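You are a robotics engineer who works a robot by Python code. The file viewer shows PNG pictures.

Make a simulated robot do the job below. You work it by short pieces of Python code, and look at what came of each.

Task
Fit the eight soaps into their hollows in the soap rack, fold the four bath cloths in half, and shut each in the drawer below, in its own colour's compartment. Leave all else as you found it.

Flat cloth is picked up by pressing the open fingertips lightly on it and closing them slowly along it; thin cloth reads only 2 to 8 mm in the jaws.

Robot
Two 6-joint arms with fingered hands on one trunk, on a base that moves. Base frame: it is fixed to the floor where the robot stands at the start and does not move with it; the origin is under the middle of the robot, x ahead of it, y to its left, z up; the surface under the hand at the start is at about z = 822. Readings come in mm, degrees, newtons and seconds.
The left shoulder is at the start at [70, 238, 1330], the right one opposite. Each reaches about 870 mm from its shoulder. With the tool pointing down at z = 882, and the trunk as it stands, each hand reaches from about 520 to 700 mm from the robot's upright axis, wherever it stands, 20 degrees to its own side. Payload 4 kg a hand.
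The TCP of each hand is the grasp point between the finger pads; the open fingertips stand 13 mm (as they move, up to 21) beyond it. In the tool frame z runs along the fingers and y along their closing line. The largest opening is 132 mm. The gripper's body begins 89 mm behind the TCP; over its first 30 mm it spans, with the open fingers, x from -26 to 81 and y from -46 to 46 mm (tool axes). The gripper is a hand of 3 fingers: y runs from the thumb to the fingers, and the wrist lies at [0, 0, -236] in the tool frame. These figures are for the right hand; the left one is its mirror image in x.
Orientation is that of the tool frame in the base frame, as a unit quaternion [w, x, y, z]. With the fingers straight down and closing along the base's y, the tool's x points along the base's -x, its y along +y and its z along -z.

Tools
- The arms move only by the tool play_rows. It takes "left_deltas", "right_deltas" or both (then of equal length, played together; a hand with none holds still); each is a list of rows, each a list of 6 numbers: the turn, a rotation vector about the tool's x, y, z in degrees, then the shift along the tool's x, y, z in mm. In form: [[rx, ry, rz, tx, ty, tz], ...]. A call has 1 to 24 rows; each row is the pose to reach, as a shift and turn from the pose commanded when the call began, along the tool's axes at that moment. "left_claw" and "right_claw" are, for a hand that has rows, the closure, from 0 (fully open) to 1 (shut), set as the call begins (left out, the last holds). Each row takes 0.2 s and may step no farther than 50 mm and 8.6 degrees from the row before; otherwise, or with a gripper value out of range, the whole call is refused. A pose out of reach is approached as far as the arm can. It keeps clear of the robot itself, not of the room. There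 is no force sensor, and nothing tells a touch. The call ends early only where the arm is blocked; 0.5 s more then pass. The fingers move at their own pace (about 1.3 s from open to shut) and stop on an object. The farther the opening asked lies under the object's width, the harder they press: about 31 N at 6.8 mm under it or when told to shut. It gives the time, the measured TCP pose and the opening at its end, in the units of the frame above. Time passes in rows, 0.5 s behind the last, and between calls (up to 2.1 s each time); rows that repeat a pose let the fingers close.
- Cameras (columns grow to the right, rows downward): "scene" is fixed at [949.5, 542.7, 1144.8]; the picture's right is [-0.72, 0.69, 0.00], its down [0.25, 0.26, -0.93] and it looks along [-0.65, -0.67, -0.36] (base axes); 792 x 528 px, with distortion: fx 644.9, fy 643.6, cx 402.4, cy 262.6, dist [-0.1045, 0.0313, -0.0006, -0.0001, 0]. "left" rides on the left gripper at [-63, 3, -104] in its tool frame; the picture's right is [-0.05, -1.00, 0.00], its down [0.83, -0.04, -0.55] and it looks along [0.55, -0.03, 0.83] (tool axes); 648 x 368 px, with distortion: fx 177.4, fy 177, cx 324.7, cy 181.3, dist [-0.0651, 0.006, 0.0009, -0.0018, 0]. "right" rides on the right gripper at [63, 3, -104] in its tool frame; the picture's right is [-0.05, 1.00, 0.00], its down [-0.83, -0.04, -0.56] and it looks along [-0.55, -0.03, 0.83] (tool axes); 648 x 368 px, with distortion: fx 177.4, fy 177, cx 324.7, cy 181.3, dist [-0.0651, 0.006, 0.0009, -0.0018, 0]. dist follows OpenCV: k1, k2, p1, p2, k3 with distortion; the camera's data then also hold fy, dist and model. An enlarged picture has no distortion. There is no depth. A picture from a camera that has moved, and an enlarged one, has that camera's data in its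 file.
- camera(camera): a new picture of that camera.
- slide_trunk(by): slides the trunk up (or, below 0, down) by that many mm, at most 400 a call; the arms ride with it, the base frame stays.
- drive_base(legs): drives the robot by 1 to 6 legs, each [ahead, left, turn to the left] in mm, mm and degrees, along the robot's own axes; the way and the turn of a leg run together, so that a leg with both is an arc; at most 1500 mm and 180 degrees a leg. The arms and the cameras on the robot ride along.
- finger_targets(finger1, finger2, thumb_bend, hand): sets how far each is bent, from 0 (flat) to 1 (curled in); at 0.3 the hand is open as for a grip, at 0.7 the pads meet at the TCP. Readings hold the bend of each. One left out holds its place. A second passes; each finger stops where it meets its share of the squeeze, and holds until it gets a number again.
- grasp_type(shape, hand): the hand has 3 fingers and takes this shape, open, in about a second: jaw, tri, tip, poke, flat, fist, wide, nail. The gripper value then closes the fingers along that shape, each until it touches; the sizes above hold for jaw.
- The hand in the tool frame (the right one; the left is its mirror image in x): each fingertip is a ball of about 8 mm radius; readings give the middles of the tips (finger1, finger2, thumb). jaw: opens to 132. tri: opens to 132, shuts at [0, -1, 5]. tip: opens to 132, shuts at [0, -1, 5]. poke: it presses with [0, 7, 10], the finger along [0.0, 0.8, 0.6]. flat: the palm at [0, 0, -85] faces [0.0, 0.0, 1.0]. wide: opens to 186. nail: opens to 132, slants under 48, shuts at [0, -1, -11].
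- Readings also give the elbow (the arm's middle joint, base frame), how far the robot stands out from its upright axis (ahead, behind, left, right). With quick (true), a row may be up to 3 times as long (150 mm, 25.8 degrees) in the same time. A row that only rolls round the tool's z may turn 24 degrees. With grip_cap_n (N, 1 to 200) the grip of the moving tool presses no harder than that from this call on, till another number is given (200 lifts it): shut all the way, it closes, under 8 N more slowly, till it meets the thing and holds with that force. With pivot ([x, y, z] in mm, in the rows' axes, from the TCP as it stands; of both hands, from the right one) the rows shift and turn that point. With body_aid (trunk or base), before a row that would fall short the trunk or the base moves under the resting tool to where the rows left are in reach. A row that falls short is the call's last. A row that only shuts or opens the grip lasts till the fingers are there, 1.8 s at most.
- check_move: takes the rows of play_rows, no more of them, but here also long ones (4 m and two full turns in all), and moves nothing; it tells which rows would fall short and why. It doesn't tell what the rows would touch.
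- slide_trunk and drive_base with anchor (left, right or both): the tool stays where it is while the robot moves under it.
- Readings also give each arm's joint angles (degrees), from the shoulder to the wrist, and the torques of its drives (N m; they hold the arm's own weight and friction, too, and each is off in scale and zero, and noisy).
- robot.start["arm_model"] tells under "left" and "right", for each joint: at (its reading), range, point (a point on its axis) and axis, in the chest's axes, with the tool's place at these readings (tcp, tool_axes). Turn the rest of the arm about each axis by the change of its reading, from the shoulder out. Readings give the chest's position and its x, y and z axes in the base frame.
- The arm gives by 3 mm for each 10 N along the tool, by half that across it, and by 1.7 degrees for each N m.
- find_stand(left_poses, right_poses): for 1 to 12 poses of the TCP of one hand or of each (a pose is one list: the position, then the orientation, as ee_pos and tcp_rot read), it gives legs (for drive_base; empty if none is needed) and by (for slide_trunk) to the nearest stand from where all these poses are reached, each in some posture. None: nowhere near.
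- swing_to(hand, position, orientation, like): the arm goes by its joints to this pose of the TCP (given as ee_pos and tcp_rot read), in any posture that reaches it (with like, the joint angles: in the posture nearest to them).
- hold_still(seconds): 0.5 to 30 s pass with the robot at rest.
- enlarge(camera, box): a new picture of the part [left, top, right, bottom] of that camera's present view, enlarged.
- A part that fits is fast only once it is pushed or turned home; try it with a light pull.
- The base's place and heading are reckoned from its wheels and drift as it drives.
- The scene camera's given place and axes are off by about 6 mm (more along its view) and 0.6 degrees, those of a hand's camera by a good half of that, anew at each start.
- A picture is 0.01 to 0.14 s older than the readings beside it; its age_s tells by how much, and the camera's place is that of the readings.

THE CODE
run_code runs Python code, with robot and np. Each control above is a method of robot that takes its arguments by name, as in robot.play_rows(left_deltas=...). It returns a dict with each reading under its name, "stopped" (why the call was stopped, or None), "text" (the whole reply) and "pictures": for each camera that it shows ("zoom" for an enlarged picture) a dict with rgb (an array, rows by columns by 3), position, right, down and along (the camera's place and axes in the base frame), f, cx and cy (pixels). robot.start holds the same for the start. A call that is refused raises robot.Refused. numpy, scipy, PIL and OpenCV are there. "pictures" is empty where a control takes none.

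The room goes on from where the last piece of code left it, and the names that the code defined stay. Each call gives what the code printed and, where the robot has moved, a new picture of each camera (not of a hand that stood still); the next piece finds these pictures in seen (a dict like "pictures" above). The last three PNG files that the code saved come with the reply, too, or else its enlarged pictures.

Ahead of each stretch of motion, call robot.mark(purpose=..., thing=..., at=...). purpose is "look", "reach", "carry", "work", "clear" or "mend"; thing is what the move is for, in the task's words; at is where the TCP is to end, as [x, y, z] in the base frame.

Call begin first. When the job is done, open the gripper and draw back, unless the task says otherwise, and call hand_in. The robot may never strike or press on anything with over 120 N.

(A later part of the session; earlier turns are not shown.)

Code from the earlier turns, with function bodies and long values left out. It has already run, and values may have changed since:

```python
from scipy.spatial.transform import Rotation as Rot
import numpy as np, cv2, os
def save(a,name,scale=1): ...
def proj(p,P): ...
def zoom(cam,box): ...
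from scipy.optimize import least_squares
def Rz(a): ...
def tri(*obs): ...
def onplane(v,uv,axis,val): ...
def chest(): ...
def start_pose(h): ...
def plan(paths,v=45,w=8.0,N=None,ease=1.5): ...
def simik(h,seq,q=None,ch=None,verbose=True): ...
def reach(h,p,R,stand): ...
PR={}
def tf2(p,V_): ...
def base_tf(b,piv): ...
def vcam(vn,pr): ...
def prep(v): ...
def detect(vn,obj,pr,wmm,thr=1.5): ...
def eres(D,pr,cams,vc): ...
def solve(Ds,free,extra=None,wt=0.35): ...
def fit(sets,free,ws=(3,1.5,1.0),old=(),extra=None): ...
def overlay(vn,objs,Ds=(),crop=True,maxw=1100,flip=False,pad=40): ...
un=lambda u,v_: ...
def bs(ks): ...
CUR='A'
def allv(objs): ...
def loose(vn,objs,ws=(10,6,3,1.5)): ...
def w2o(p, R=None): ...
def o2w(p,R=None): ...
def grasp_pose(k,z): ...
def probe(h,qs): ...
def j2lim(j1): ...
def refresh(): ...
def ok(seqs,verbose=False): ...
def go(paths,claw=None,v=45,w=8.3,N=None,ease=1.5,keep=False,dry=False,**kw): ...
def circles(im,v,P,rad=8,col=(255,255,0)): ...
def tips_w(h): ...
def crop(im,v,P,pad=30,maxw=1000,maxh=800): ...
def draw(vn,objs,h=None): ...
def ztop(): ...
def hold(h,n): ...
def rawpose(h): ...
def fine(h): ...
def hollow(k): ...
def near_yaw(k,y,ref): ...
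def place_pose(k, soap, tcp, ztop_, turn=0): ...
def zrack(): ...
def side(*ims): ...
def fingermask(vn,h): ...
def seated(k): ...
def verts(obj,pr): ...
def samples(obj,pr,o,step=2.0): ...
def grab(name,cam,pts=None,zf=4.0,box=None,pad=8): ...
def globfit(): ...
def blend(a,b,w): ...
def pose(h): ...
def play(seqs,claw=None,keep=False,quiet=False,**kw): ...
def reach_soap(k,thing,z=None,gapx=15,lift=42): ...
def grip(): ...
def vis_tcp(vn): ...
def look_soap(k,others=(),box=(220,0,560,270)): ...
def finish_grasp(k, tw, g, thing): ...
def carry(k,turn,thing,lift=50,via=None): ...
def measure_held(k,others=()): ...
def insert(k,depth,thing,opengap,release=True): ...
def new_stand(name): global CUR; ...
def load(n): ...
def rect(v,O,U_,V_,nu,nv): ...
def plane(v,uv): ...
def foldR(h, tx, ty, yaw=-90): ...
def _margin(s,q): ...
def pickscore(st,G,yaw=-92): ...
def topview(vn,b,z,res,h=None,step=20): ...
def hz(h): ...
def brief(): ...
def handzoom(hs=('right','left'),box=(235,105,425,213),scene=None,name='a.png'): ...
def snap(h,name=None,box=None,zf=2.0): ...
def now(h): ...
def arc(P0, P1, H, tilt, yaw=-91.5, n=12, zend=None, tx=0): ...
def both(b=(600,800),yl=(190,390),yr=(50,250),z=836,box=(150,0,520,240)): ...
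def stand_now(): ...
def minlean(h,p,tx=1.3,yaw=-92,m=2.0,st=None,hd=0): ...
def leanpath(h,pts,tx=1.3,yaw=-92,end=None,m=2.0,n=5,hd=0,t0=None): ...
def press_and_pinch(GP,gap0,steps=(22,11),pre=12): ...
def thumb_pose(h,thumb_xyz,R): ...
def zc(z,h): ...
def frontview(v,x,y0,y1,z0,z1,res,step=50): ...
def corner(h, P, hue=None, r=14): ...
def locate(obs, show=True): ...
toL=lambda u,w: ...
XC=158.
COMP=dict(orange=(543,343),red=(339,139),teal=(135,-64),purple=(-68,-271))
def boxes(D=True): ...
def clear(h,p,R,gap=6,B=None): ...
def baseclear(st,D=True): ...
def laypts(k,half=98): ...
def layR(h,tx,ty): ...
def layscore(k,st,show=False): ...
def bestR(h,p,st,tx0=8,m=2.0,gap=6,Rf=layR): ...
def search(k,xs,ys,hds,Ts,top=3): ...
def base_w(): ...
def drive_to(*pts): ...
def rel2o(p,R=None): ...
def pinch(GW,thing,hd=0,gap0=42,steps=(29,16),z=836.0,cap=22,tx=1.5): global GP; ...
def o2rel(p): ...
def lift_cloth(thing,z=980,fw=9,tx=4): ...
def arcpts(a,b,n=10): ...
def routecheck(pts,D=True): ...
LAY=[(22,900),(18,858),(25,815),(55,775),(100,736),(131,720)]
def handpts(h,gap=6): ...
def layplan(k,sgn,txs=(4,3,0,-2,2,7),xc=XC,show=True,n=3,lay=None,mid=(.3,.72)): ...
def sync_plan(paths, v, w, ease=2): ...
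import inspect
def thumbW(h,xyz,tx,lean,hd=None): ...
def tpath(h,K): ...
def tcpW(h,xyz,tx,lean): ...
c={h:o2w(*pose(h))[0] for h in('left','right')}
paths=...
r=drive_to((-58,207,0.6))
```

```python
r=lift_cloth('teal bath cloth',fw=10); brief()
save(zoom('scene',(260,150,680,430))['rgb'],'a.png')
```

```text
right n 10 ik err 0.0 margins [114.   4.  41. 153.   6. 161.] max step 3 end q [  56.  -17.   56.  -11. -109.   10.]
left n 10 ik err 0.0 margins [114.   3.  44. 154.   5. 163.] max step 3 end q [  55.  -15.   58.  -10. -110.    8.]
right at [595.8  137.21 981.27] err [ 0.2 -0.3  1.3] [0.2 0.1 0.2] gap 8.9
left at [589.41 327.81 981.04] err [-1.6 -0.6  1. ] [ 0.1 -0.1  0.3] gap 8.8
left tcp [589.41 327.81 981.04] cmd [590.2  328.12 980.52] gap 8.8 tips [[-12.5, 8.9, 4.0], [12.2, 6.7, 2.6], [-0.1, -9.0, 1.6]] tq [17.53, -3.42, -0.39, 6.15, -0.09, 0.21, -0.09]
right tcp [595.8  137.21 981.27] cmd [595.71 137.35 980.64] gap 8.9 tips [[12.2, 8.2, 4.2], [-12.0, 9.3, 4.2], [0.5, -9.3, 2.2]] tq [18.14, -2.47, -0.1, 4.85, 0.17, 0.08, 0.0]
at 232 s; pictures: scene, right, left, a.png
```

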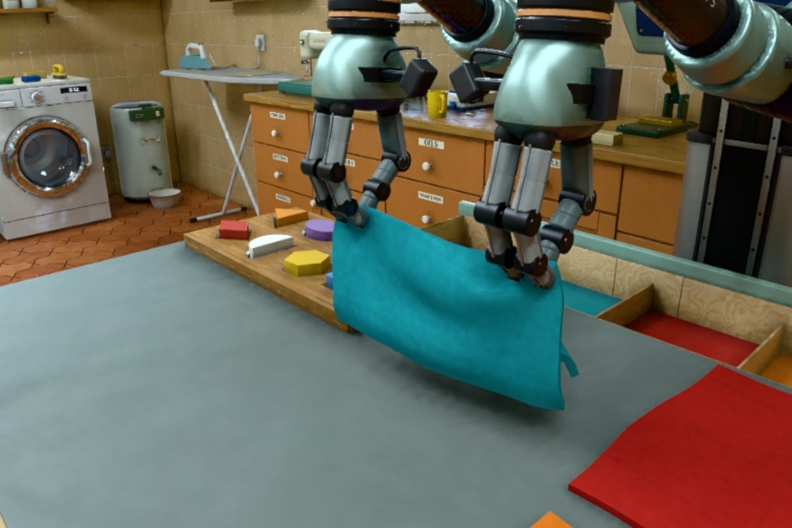

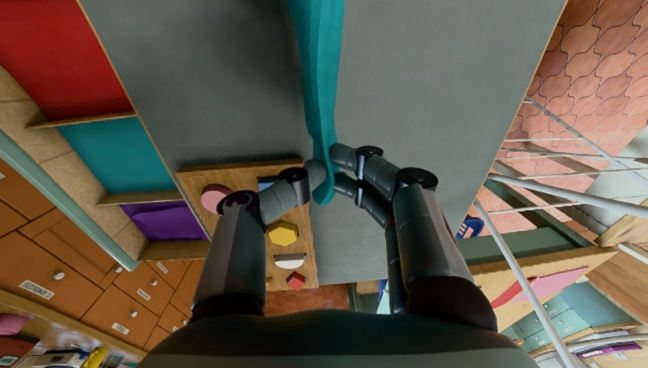

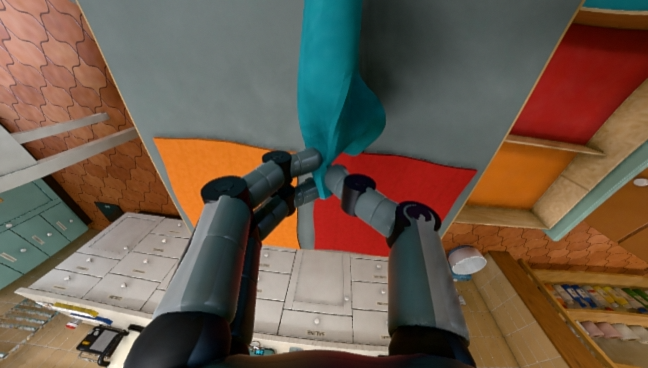

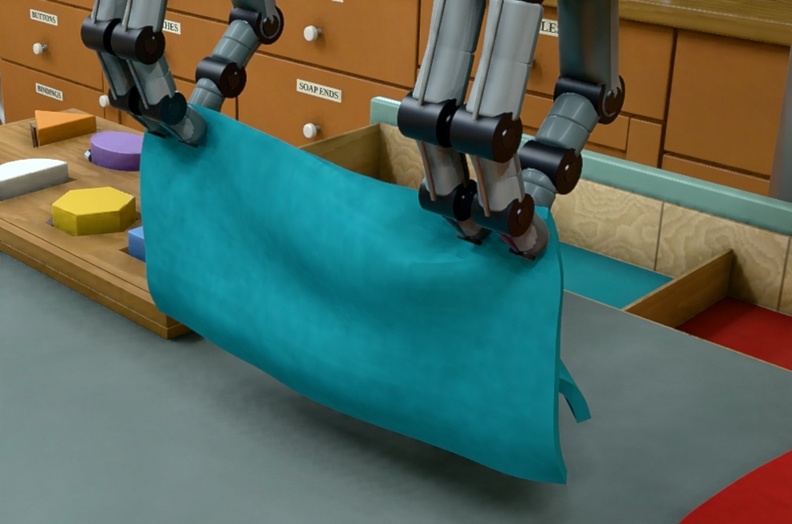

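```python
save(np.concatenate([side(zoom('left',(270,60,430,210))['rgb'],zoom('left',(250,0,430,102))['rgb']),side(zoom('right',(240,100,420,212))['rgb'],zoom('right',(230,0,410,102))['rgb'])]),'b.png')
z=zoom('scene',(490,260,640,420)); save(z['rgb'],'a.png')
cs=now('scene'); cl=now('left')
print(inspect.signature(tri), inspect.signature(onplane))
for yy in (335,345): print(yy,onplane(cs,[(563,409),(578,374),(572,376)],np.array([0,yy,0.]),np.array([0,1.,0])))
print(tips_w('left'))
```

```text
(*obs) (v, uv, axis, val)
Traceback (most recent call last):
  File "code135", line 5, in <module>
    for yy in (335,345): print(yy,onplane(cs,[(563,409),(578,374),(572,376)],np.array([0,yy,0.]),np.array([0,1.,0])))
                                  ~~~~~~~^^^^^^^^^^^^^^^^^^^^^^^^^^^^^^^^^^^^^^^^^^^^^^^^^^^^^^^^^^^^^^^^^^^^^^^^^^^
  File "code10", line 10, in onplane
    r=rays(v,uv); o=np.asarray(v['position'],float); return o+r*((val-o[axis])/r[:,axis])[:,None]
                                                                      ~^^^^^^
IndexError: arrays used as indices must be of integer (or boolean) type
at 233 s; pictures: b.png, a.png
```

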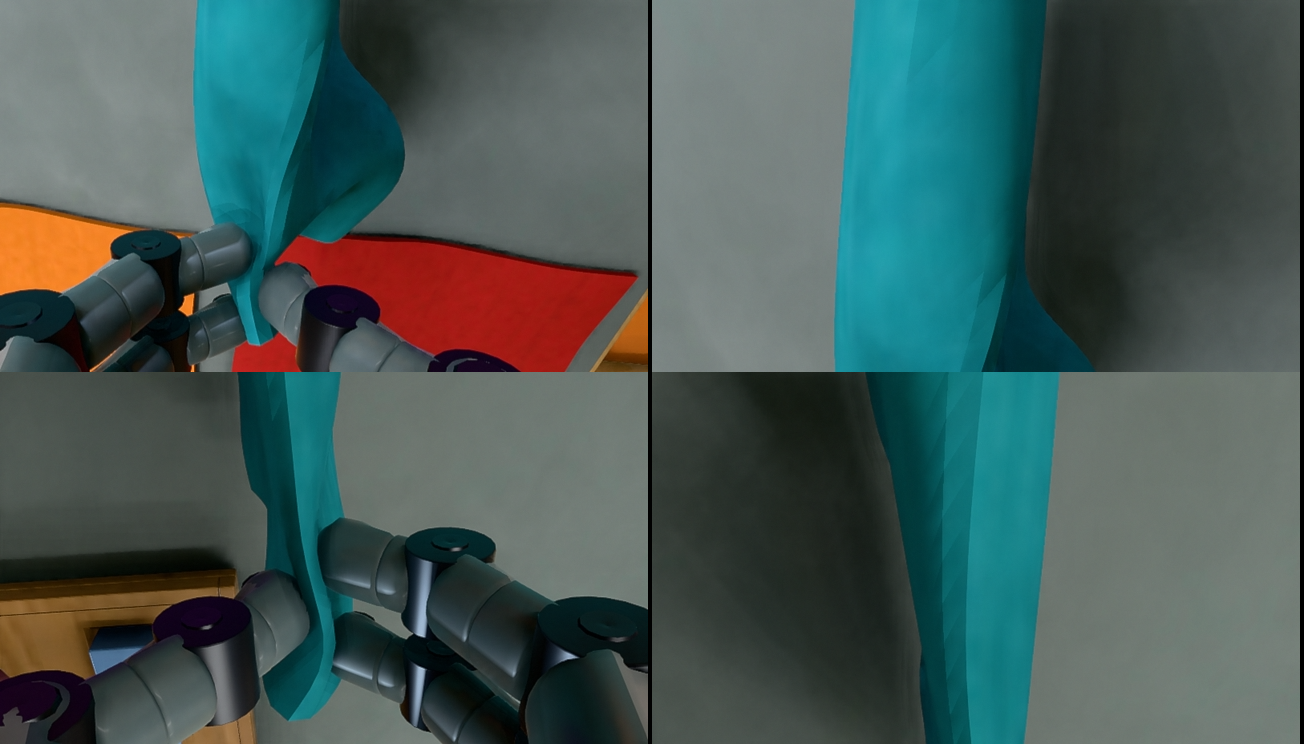

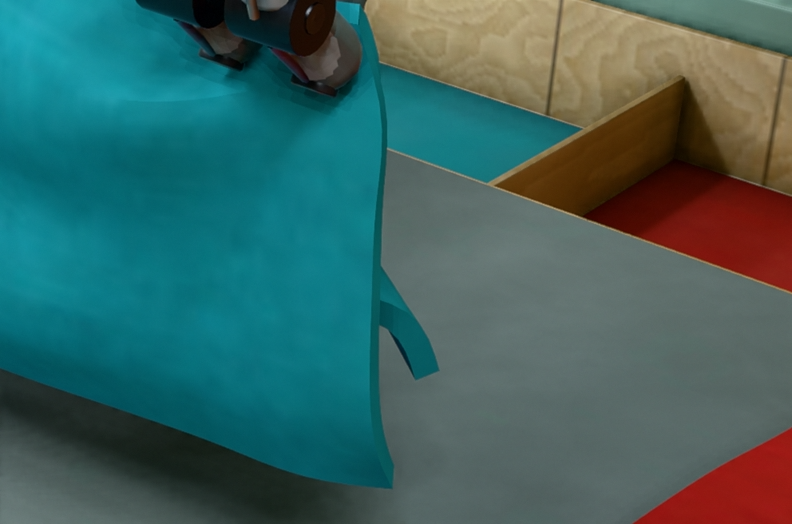

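```python
for yy in (325,335,345): print(yy,onplane(cs,[(563,409),(576,375)],1,yy))
print(tri((cs,(576,375)),(cl,(355,155))))
for yy in (90,100): print(yy,onplane(cs,[(335,315),(333,222)],1,yy))
print(tips_w('left'))
```

```text
325 [[563.64 325.   856.06]
 [549.54 325.   880.88]]
335 [[581.13 335.   869.15]
 [567.67 335.   892.84]]
345 [[598.62 345.   882.24]
 [585.81 345.   904.8 ]]
(array([560.03, 333.89, 890.28]), [3.1, 3.1])
90 [[602.8   90.   870.33]
 [600.08  90.   964.57]]
100 [[610.38 100.   876.34]
 [607.72 100.   968.5 ]]
[[599.72 301.2  977.66]
 [597.13 325.87 978.95]
 [581.55 313.38 978.8 ]]
at 233 s; pictures: none, as the robot has not moved
```

```python
def evalstand(k,st,sgn=-1,txs=(4,3,0,-2,2,7),half=95.5):
    hd=90*sgn-0.65; y0=COMP[k][1] if sgn>0 else COMP[k][0]; out=[]
    for h in('left','right'):
        sx=(1 if h=='right' else -1)*sgn; T=[];C=[]
        for (u,z),tx in zip(LAY,txs):
            q=np.array([XC,y0+sgn*u,z])+Rz(-0.65)@[sx*half,0,0]
            for t in np.arange(0,45,1.):
                R=Rz(hd)@foldR(h,tx,t,-90)
                if reach(h,q,R,(*st,-65))[1]>1.8: break
            else: t=-1
            T.append(int(t)); C.append(round(clear(h,q,R)))
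        out.append((T,C))
    print(st,np.round(baseclear(st)),out)
for st in [(85,628,-83),(70,628,-82),(60,625,-80),(75,620,-83),(75,636,-83),(90,630,-85),(60,615,-81)]: evalstand('teal',st)
routecheck([(-125,420,-18),(-95,585,-50),(70,626,-82)])
```

```text
(85, 628, -83) [ 25. 102.] [([29, 20, 18, 11, 0, -1], [90, 65, 49, 44, 30, -52]), ([29, 28, 25, 18, 7, 0], [106, 73, 48, 35, 29, 13])]
(70, 628, -82) [ 39. 101.] [([29, 18, 16, 9, 0, -1], [90, 66, 50, 44, 30, -52]), ([31, 30, 26, 19, 8, 0], [106, 73, 47, 34, 29, 13])]
(60, 625, -80) [47. 96.] [([30, 19, 17, 10, 0, -1], [90, 65, 49, 44, 30, -52]), ([30, 28, 25, 18, 8, 0], [106, 73, 48, 35, 29, 13])]
(75, 620, -83) [37. 94.] [([30, 18, 16, 11, 1, 0], [90, 66, 50, 44, 30, 13]), ([32, 31, 28, 21, 12, 4], [106, 73, 47, 33, 28, 13])]
(75, 636, -83) [ 35. 110.] [([27, 17, 15, 7, 0, -1], [90, 66, 51, 44, 30, -52]), ([30, 30, 26, 19, 4, 0], [106, 73, 47, 34, 30, 13])]
(90, 630, -85) [ 24. 108.] [([28, 17, 15, 9, 0, 0], [90, 66, 51, 44, 30, 13]), ([31, 30, 27, 20, 8, 0], [106, 73, 47, 33, 29, 13])]
(60, 615, -81) [49. 88.] [([32, 18, 16, 11, 2, 0], [90, 66, 50, 44, 29, 13]), ([33, 31, 28, 22, 14, 7], [106, 73, 47, 32, 27, 13])]
(-125, 420, -18) least room: base 137 column 62
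(-95, 585, -50) least room: base 120 column 96
(70, 626, -82) least room: base 39 column 94
at 233 s; pictures: none, as the robot has not moved
```

```python
evalstand('teal',(68,617,-83))
robot.mark(purpose='carry',thing='teal bath cloth',at=w2o((63,4,720)).tolist())
r=drive_to((-125,420,-18),(-95,582,-50),(68,617,-83)); print(r['stopped']); brief()
nl,nr=snap('left'),snap('right')
save(side(topview(nl,(-60,420,-120,240),738,.7),topview(nr,(-60,420,-120,240),738,.7)),'a.png')
```

```text
(68, 617, -83) [44. 92.] [([31, 16, 15, 10, 0, 0], [90, 66, 51, 44, 30, 13]), ([34, 33, 30, 24, 15, 8], [106, 73, 46, 31, 26, 13])]
legs [[-99.0, 204.7, -18.76], [-66.6, 153.1, -32.0], [33.4, 165.7, -33.0]]
base now [ 71.24 613.33 -81.14] aim [ 68. 617. -83.]
None
left tcp [272.67  -3.1  981.29] cmd [272.67  -3.1  981.29] gap 8.0 tips [[-11.7, 7.5, 4.0], [11.9, 6.2, 3.1], [-0.6, -8.3, 1.6]] tq [18.26, -2.42, -0.19, 5.96, 0.02, 0.15, -0.07]
right tcp [ 87.05 -36.69 980.32] cmd [ 87.05 -36.69 980.32] gap 7.5 tips [[11.7, 8.0, 3.8], [-12.0, 7.1, 4.0], [-0.5, -8.1, 2.2]] tq [18.52, -2.31, 0.17, 4.97, 0.21, 0.15, 0.03]
at 239 s; pictures: scene, right, left, a.png
```

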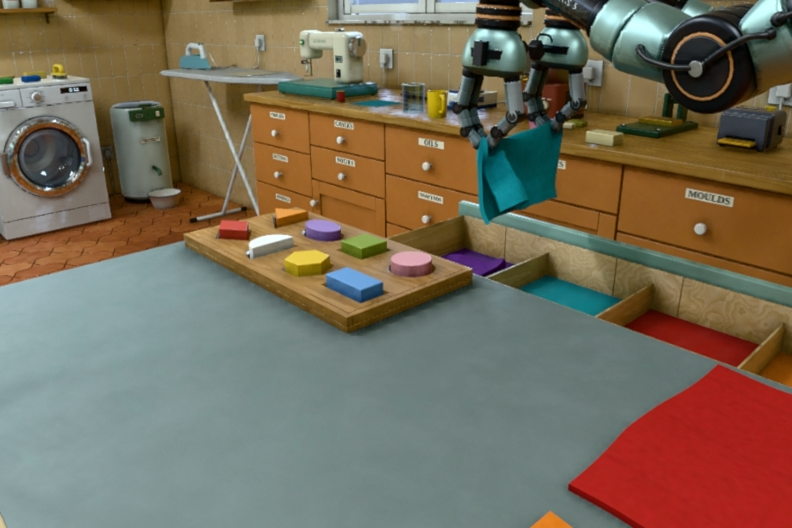

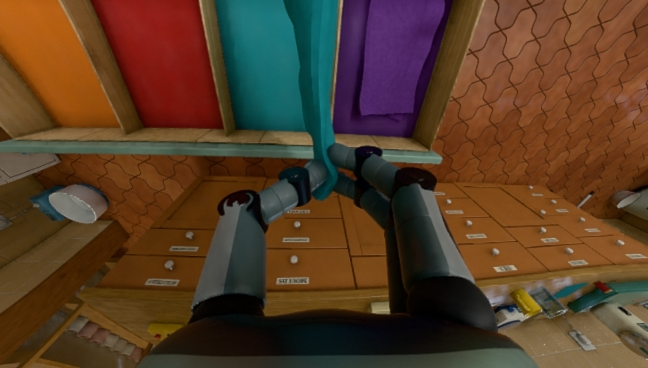

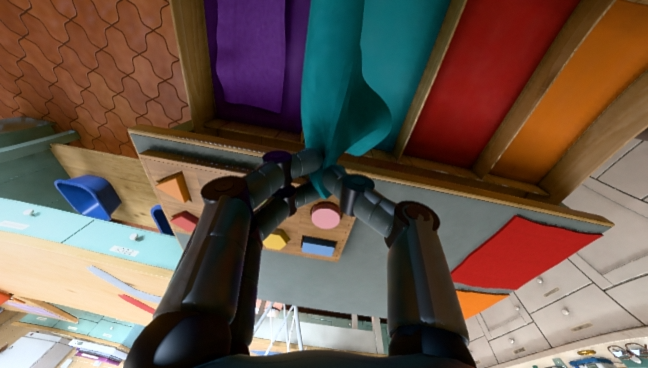

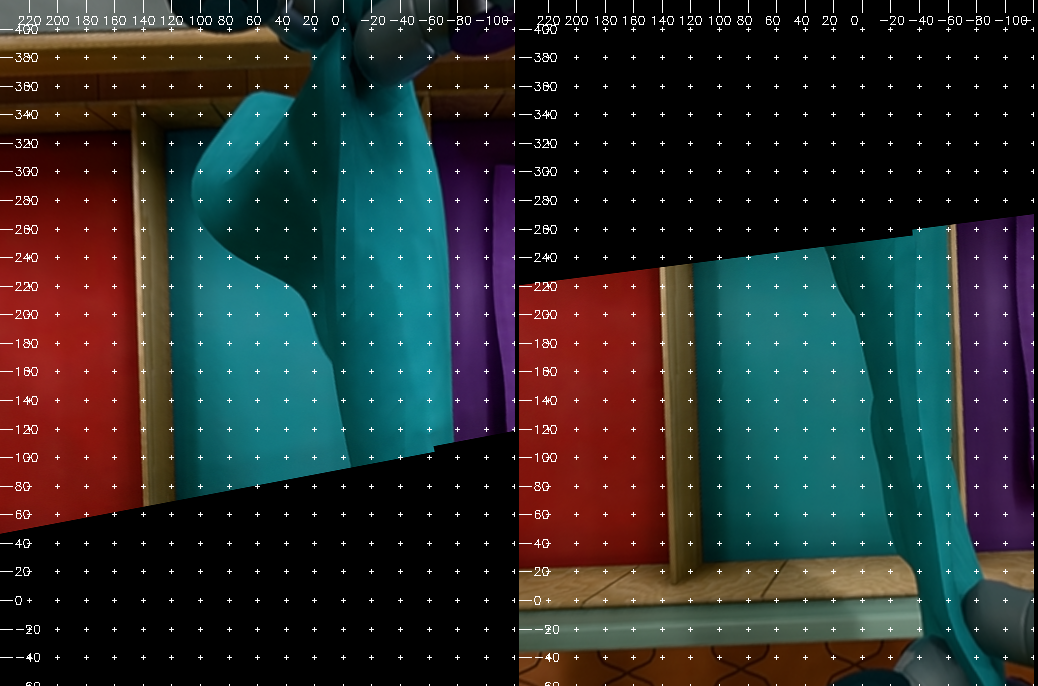

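```python
def locate(obs,show=True,sig=(30,30,4)):
    cams={}
    for h,_,_ in obs:
        if h not in cams: now(h); cams[h]='tmp_'+h
    n='st_'+CUR; x0=PR[n].copy()
    def f(x):
        pr=dict(PR); pr[n]=x; o=[]
        for h,uv,P in obs: o+=list(proj(vcam(cams[h],pr),np.array([P],float))[0]-uv)
        return np.r_[o,(x-x0)/sig]
    s=least_squares(f,x0); PR[n]=s.x; print('drift',s.x,'res px',(s.fun[:-3]).round(1),'base',base_w())
cl,cr=now('left'),now('right')
u1=proj(cl,np.array([[346,146,738.]]))[0]; u2=proj(cr,np.array([[12,133,738.]]))[0]; print(u1,u2)
locate([('left',u1,(323,135.1,738)),('right',u2,(-8,138.9,738)),('left',(517.5,215.5),(352.5,368.7,827.4)),('left',(602.5,232.5),(359,619,827.4))])
save(side(topview(nl,(-60,420,-120,400),738,.8),topview(nr,(-60,420,-120,400),738,.8)),'a.png')
```

```text
[397.09 160.99] [226.09 135.75]
drift [11.54 -3.04 -4.06] res px [ 0.8 -1.1  0.3 -0.2 -1.8  0.6  1.4  1.2] base [ 76.94 615.96 -84.26]
at 239 s; pictures: a.png
```

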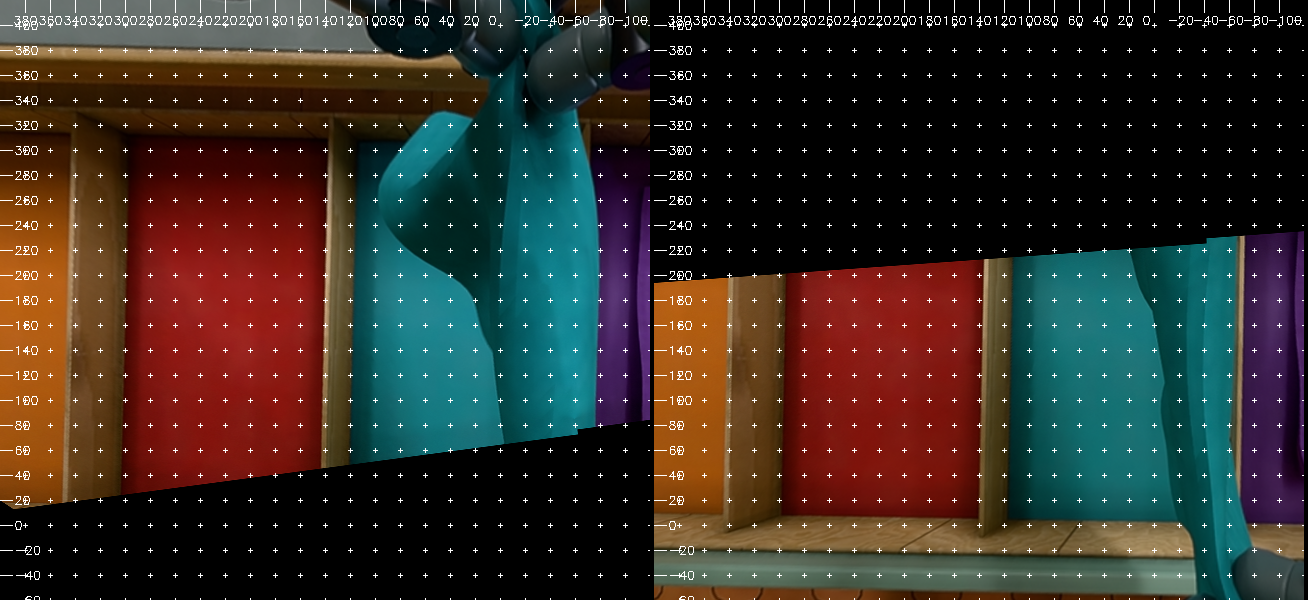

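```python
LAY2=[(40,900),(36,858),(42,815),(70,775),(113,736),(143,719)]
paths=layplan('teal',-1,txs=(4,3,0,-1,4,11),lay=LAY2); pl=sync_plan(paths,21,6); print(len(pl['left']))
# distance of the two hands along the way
print([round(np.linalg.norm(a[0]-b[0])) for a,b in zip(pl['left'],pl['right'])])
```

```text
left lean [0.0, 1.0, 3.0, 6.0, 13.0, 23.0, 27.0, 23.0, 18.0, 15.0, 15.0, 14.0, 13.0, 12.0, 10.0, 8.0, 6.0, 3.0, 0.0, 0.0, 0.0, 0.0] 
   room [148, 131, 114, 106, 98, 91, 81, 73, 67, 61, 56, 53, 50, 49, 49, 43, 37, 29, 23, 17, 11]
right lean [0.0, 0.0, 5.0, 10.0, 21.0, 28.0, 33.0, 33.0, 33.0, 32.0, 31.0, 30.0, 29.0, 27.0, 25.0, 23.0, 21.0, 18.0, 14.0, 14.0, 12.0, 11.0] 
   room [162, 143, 125, 117, 112, 106, 95, 84, 74, 64, 55, 48, 42, 36, 33, 29, 28, 28, 23, 17, 11]
left n 22 ik err 0.0 margins [ 90.   3.  32. 137.   2. 165.] max step 10 end q [ 42. -11.  34.  -9. -66.   3.]
right n 22 ik err 0.0 margins [ 82.   1.  44. 141.   6. 153.] max step 7 end q [ 34. -13.  47.  -3. -68.  14.]
22
[189, 189, 188, 188, 188, 188, 188, 188, 189, 189, 189, 189, 189, 189, 189, 189, 189, 189, 189, 189, 189, 189]
at 239 s; pictures: scene
```

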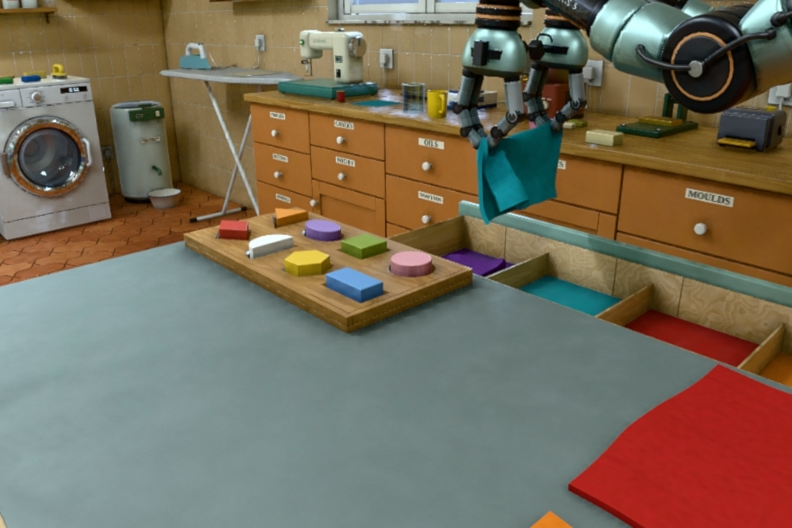

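```python
paths=layplan('teal',-1,txs=(4,2,-2,-3,3,9),lay=[(44,900),(38,858),(42,815),(70,775),(113,736),(143,719)],xc=148); pl=sync_plan(paths,21,6); print(len(pl['left']))
robot.mark(purpose='carry',thing='teal bath cloth',at=paths['right'][-1][0].tolist())
r=play(pl,keep=True); print(r['stopped']); print([o2w(*pose(h))[0] for h in('left','right')])
nl,nr=snap('left'),snap('right')
save(side(topview(nl,(-20,340,-90,160),703,.5),topview(nr,(-20,340,-90,160),703,.5)),'a.png'); save(zoom('scene',(490,220,670,340))['rgb'],'b.png')
```

```text
left lean [0.0, 1.0, 3.0, 7.0, 13.0, 22.0, 27.0, 22.0, 17.0, 17.0, 17.0, 16.0, 15.0, 13.0, 12.0, 9.0, 6.0, 4.0, 1.0, 0.0, 0.0, 0.0] 
   room [149, 132, 116, 110, 104, 98, 89, 82, 75, 69, 65, 61, 59, 57, 54, 48, 42, 29, 23, 17, 11]
right lean [0.0, 0.0, 4.0, 8.0, 18.0, 26.0, 30.0, 29.0, 29.0, 29.0, 28.0, 26.0, 25.0, 23.0, 21.0, 19.0, 16.0, 14.0, 10.0, 8.0, 6.0, 3.0] 
   room [161, 142, 124, 116, 108, 101, 89, 78, 67, 57, 48, 40, 34, 30, 26, 25, 23, 24, 23, 17, 11]
left n 22 ik err 0.0 margins [ 91.   3.  25. 138.   2. 165.] max step 10 end q [ 46. -12.  27.  -9. -65.   5.]
right n 22 ik err 0.0 margins [ 83.   1.  38. 145.   5. 154.] max step 7 end q [ 38. -15.  40. -12. -70.  18.]
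22
left at [275.22   5.99 718.33] err [ 0.6 -1.3 -0.7] [-0.1 -0.  -0.1] gap 6.6
right at [ 86.71  -5.52 718.52] err [ 0.4 -1.5 -0.5] [ 0.  -0.   0.2] gap 7.0
None
[array([242.83, -10.36, 718.33]), array([ 53.98,  -8.5 , 718.52])]
at 244 s; pictures: scene, right, left, a.png, b.png
```

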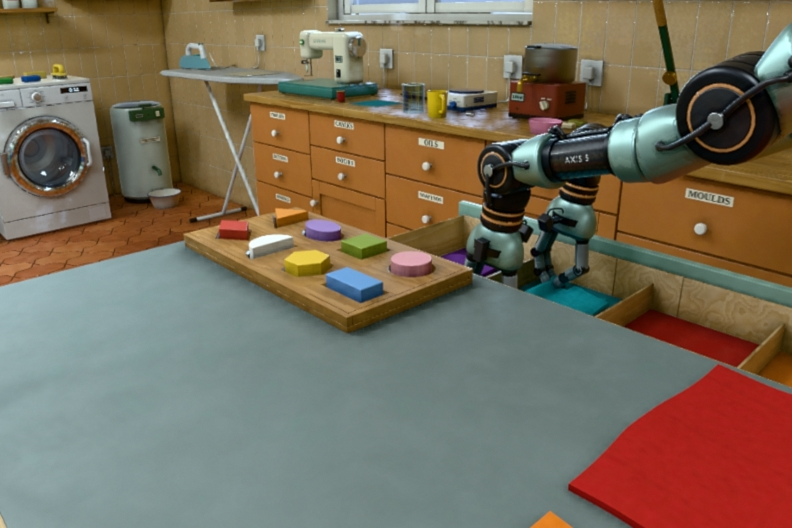

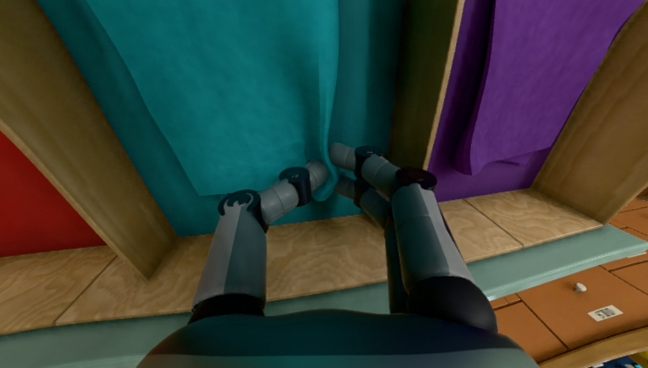

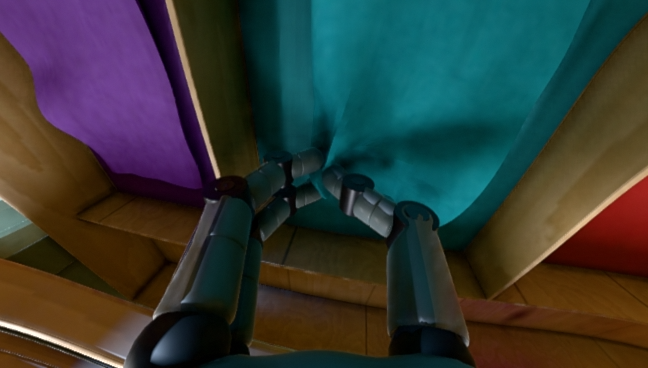

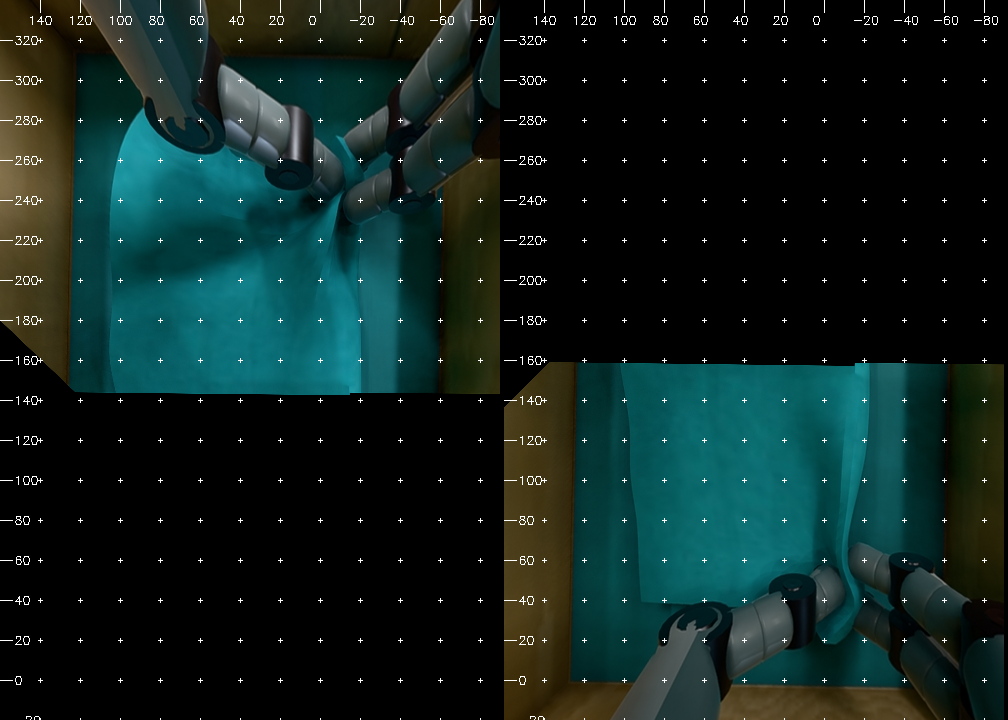

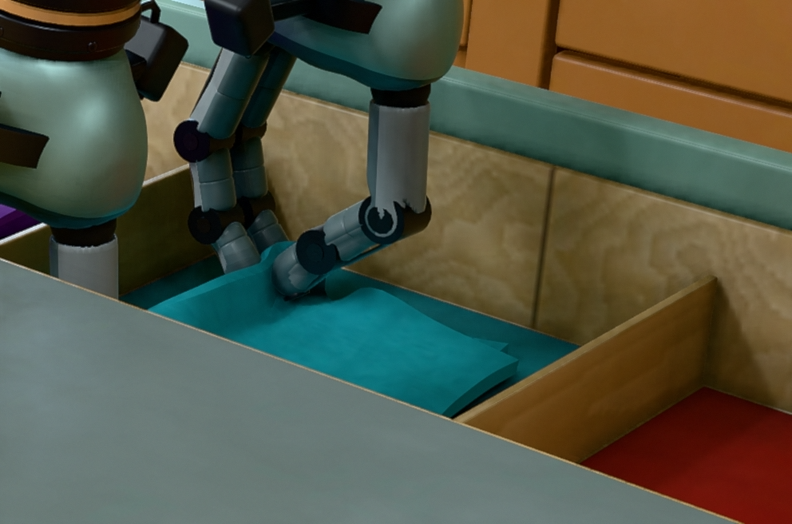

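```python
def release_plan(hover=(636,102,-92,878)):
    st=stand_now(); paths={}; b=base_w()
    for h in('left','right'):
        p0,R0=o2w(*start_pose(h)); pe,Re=o2w(*rel2o((hover[0],hover[1] if h=='left' else hover[2],hover[3]),foldR(h,1.5,0)))
        K=[(p0+[0,0,7],R0),(p0+[0,0,35],R0)]
        for s,z in((.25,p0[2]+75),(.65,p0[2]+120)):
            q=np.r_[p0[:2]*(1-s)+pe[:2]*s,z]; Rm=blend((p0,R0),(pe,Re),s)[1]; K.append((q,Rm))
        K.append((pe,Re)); W=[]; T=[]
        sgn=1 if h=='right' else -1; ax=Rz(b[2])@[1.,0,0]
        for q,Rq in K:
            for t in np.arange(0,30,1.):
                Rl=Rot.from_rotvec(np.radians(sgn*t)*ax).as_matrix()@Rq
                if reach(h,*w2o(q,Rl),st)[1]>2.2: break
            else: t=0; Rl=Rq
            W.append((q,Rl)); T.append(t)
        print(h,'lean',T,'room',[round(clear(h,q,Rq,30)) for q,Rq in W]); paths[h]=[w2o(q,Rq) for q,Rq in W]
    pl=plan(paths,32,8.0,None,3)
    for h in pl: pl[h]=[start_pose(h)]+list(pl[h]); simik(h,pl[h])
    assert ok(pl); print([round(q[0][2]) for q in pl['left']]); return pl
pl=release_plan()
robot.mark(purpose='clear',thing='teal bath cloth',at=pl['right'][-1][0].tolist())
r=play(pl,claw={h:1-28/132 for h in pl}); print(r['stopped'])
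nl,nr=snap('left'),snap('right')
save(side(topview(nl,(-20,340,-90,160),705,.5),topview(nr,(-20,340,-90,160),705,.5)),'a.png'); save(zoom('scene',(490,220,670,340))['rgb'],'b.png')
```

```text
left lean [np.float64(0.0), np.float64(3.0), np.float64(4.0), np.float64(2.0), np.float64(0.0)] room [8, 24, 53, 69, 83]
right lean [np.float64(3.0), np.float64(7.0), np.float64(5.0), np.float64(0.0), np.float64(0.0)] room [10, 24, 37, 55, 85]
left n 10 ik err 0.0 margins [107.   4.  23. 154.  15. 163.] max step 7 end q [  49.  -14.   52.  -10. -100.    9.]
right n 10 ik err 0.0 margins [101.   3.  37. 152.  17. 154.] max step 6 end q [ 50. -16.  49. -11. -98.  10.]
[719, 726, 739, 759, 785, 812, 838, 858, 871, 878]
left at [276.97  10.09 876.96] err [ 1.5  0.1 -1. ] [-0.1  0.   0.3] gap 27.6
right at [ 83.82 -23.68 877.65] err [-0.5 -0.3 -0.4] [0.  0.1 0. ] gap 29.6
None
at 248 s; pictures: scene, right, left, a.png, b.png
```

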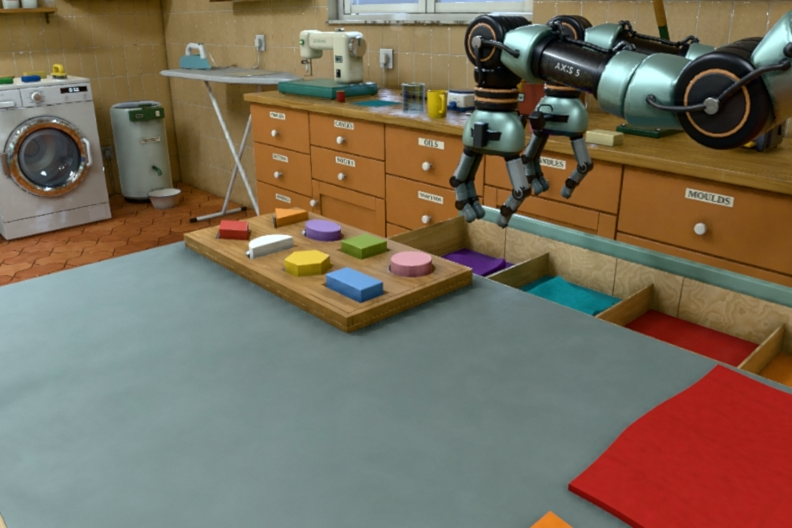

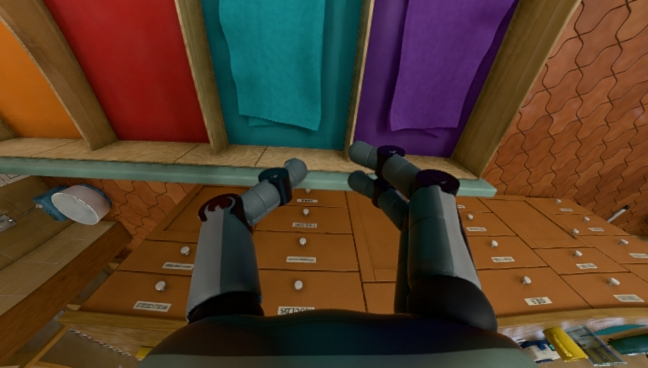

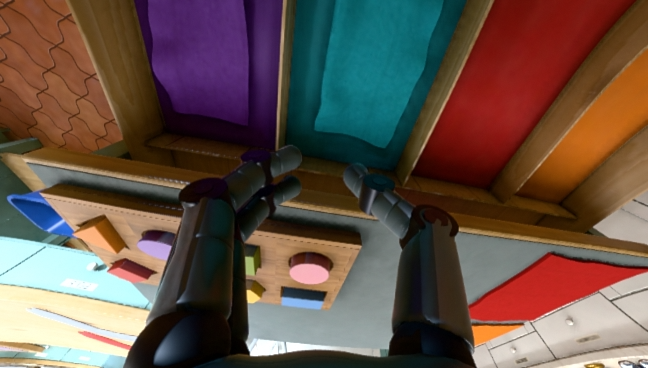

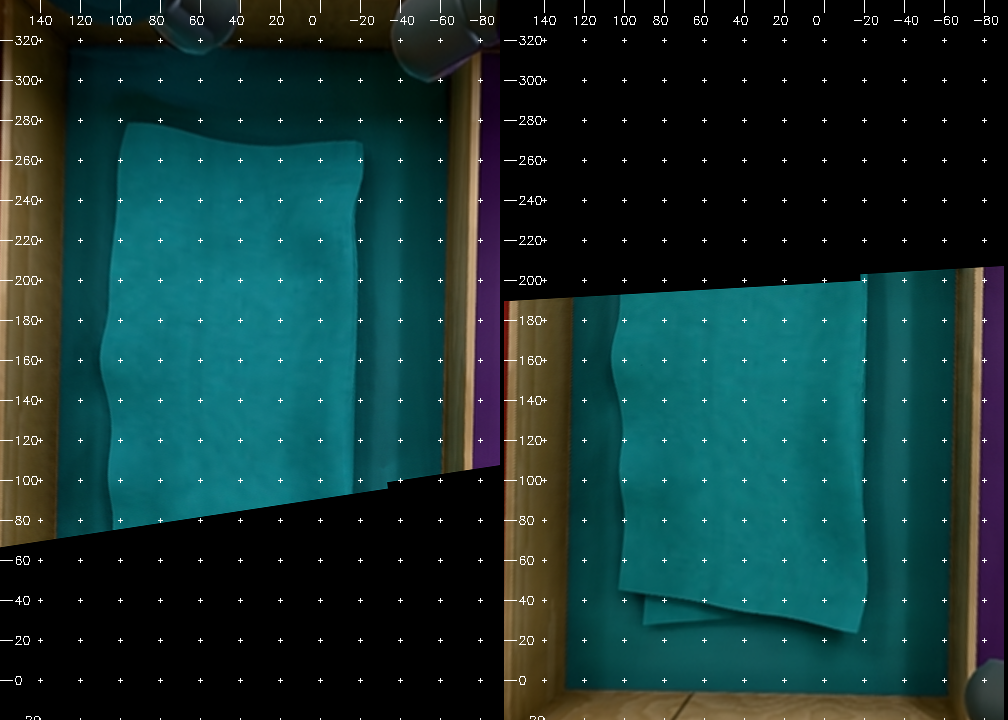

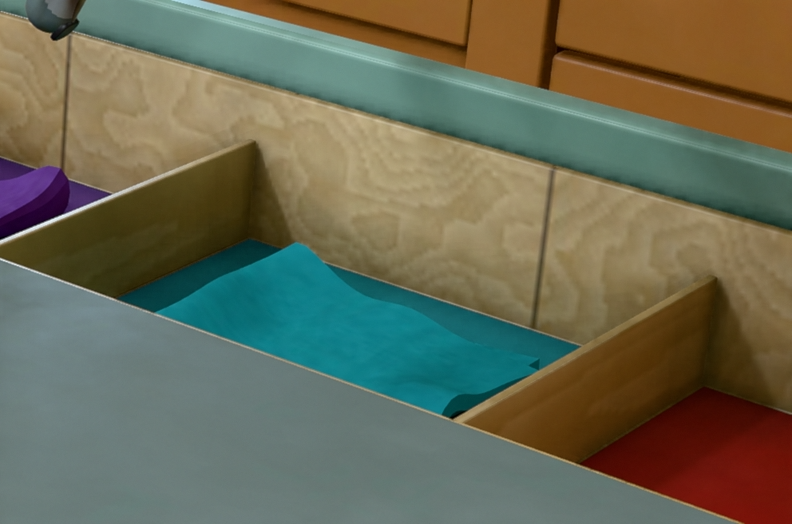

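```python
pts=[(100,850,-86),(497,1124,-91.8)]; routecheck(pts)
robot.mark(purpose='reach',thing='red bath cloth',at=w2o((385,492,878)).tolist())
r=drive_to(*pts); print(r['stopped'])
nl,nr=snap('left'),snap('right')
save(side(topview(nl,(440,680,330,650),827.4,.5,'left'),topview(nr,(300,540,330,650),827.4,.5,'right')),'a.png')
```

```text
(100, 850, -86) least room: base 14 column 116
(497, 1124, -91.8) least room: base 44 column 321
legs [[-231.2, 42.8, -1.84], [-266.4, 402.4, -5.8]]
base now [ 498.73 1110.64  -91.46] aim [ 497.  1124.   -91.8]
None
at 252 s; pictures: scene, right, left, a.png
```

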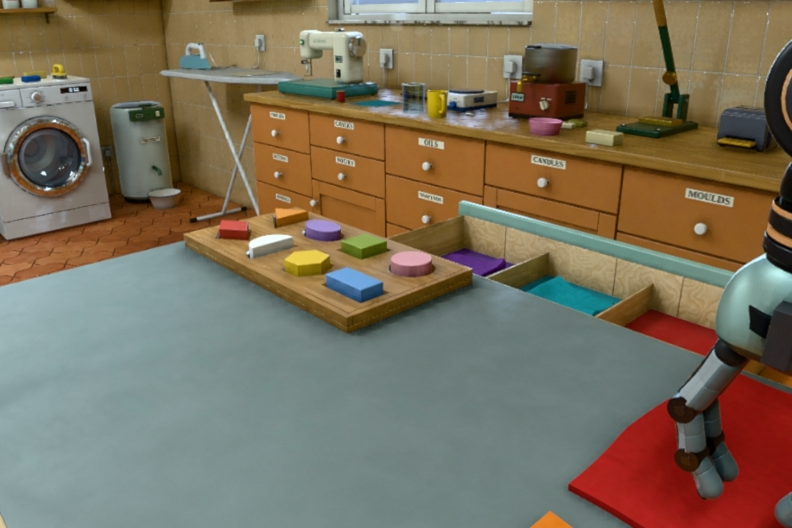

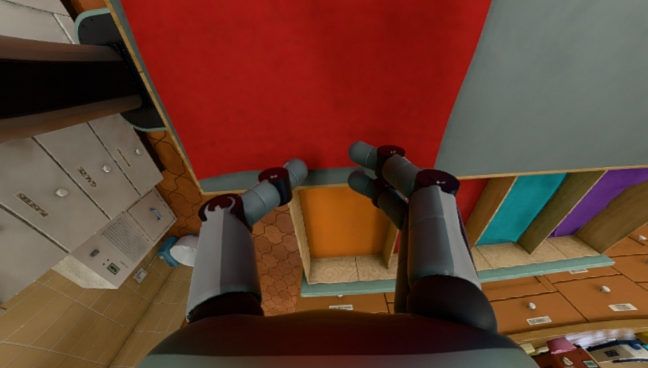

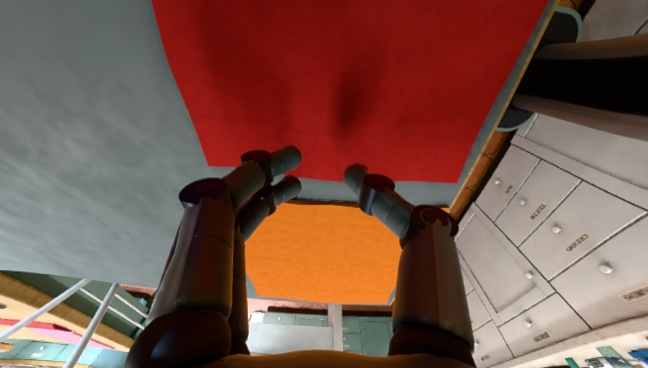

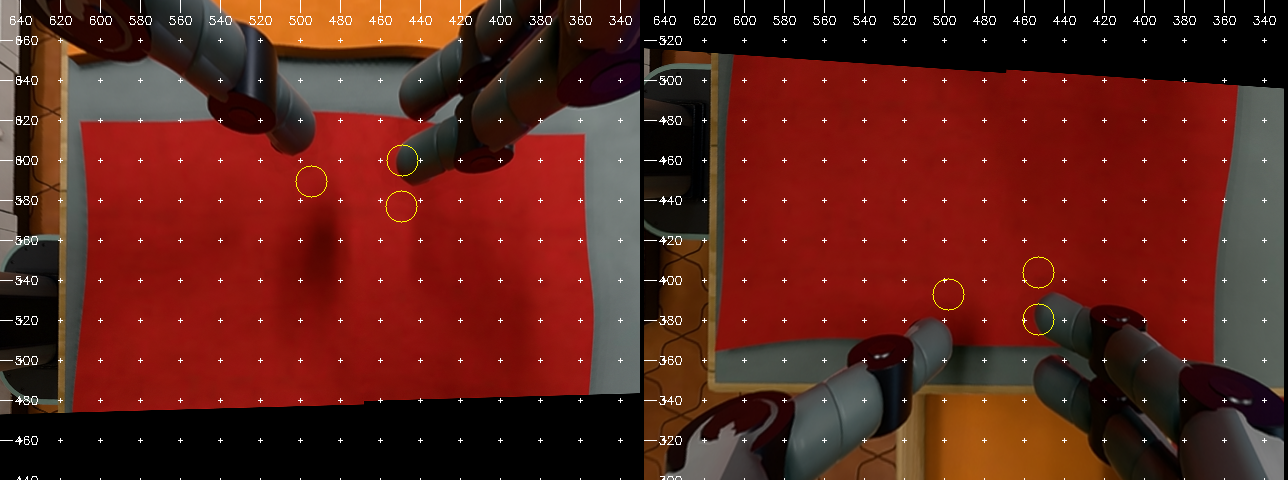

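```python
cl,cr=now('left'),now('right')
def px(c,p): return proj(c,np.array([p],float))[0]
locate([('left',px(cl,(619,609.5,827.4)),(610.8,609.7,827.4)),('left',px(cl,(613,358,827.4)),(604.3,359.6,827.4)),('right',px(cr,(365,614,827.4)),(359,619,827.4))])
save(np.concatenate([topview(nl,(500,660,330,650),827.4,.3,'left'),topview(nr,(320,480,330,650),827.4,.3,'right')]),'a.png')
print([o2rel(w2o((x,489,836))) for x in(578,385)])
```

```text
drift [ 46.88 -28.7   -4.71] res px [-0.6 -1.5  0.1  0.5 -0.6 -0.3] base [ 497.98 1113.6   -92.11]
[array([621.22, 102.98, 836.  ]), array([628.34, -89.89, 836.  ])]
at 252 s; pictures: a.png
```

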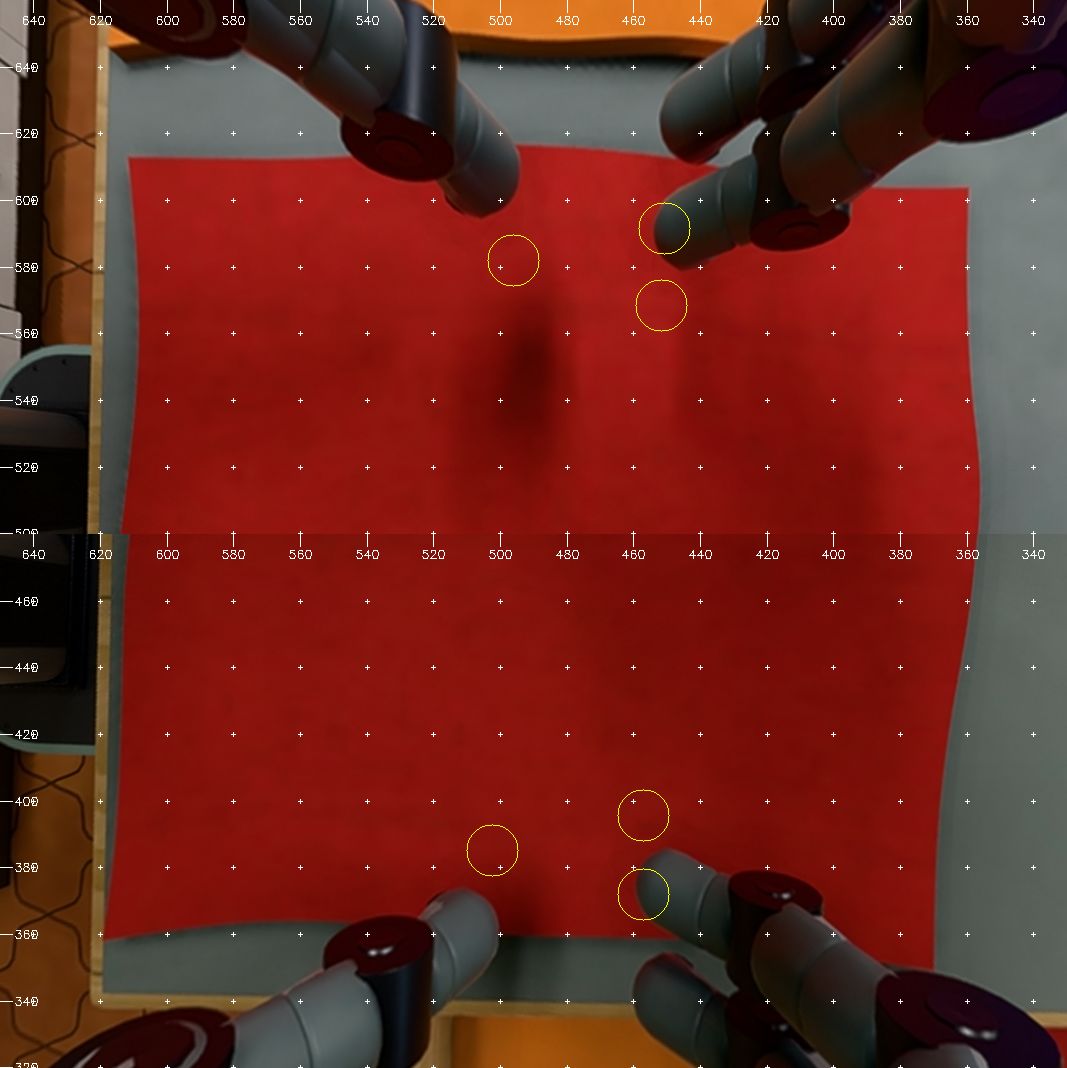

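```python
pinch({'right':(390,495),'left':(585,487)},'red bath cloth',hd=-92.2,steps=(29,14))
```

```text
right n 6 ik err 0.0 margins [111.   2.  48. 152.  17. 161.] max step 2 end q [ 45. -17.  50. -12. -95.  11.]
left n 6 ik err 0.0 margins [109.   3.  51. 154.  15. 163.] max step 1 end q [ 43. -13.  54. -10. -96.   8.]
right at [394.42 517.41 839.38] err [0.1 0.5 3.4] [-0.   0.   0.3] gap 43.3
left at [588.38 524.7  838.99] err [-0.9 -0.3  3. ] [-0.2  0.   0.1] gap 41.3
29 254.7 [[-11.7, 23.8, 4.8], [11.8, 23.1, 4.8], [-0.9, -24.7, 3.0]] [[11.5, 23.3, 3.6], [-12.3, 22.6, 3.6], [-0.2, -24.2, 3.7]]
14 255.7 [[-12.1, 10.3, 2.4], [11.4, 12.7, 4.7], [0.3, -7.9, 2.0]] [[11.9, 11.7, 3.5], [-10.7, 11.8, 3.8], [0.5, -7.7, 0.2]]
0 256.4 [[-12.5, 9.8, 4.1], [11.5, 11.5, 4.1], [0.3, -7.9, 2.0]] [[11.9, 11.7, 3.5], [-12.4, 10.3, 4.0], [-0.1, -6.6, 0.9]]
left tcp [588.74 523.85 838.69] cmd [589.29 524.97 836.  ] gap 10.3 tips [[-12.5, 9.8, 4.1], [11.5, 11.5, 4.1], [0.3, -7.9, 2.0]] tq [12.84, -2.97, -0.63, 4.74, 0.06, -0.76, -0.03]
right tcp [394.42 515.61 839.59] cmd [394.3  516.92 836.  ] gap 9.9 tips [[11.9, 11.7, 3.5], [-12.4, 10.3, 4.0], [-0.1, -6.6, 0.9]] tq [13.0, -3.31, 0.34, 3.73, 0.34, -0.32, -0.01]
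at 256 s; pictures: scene, right, left, a.png
```

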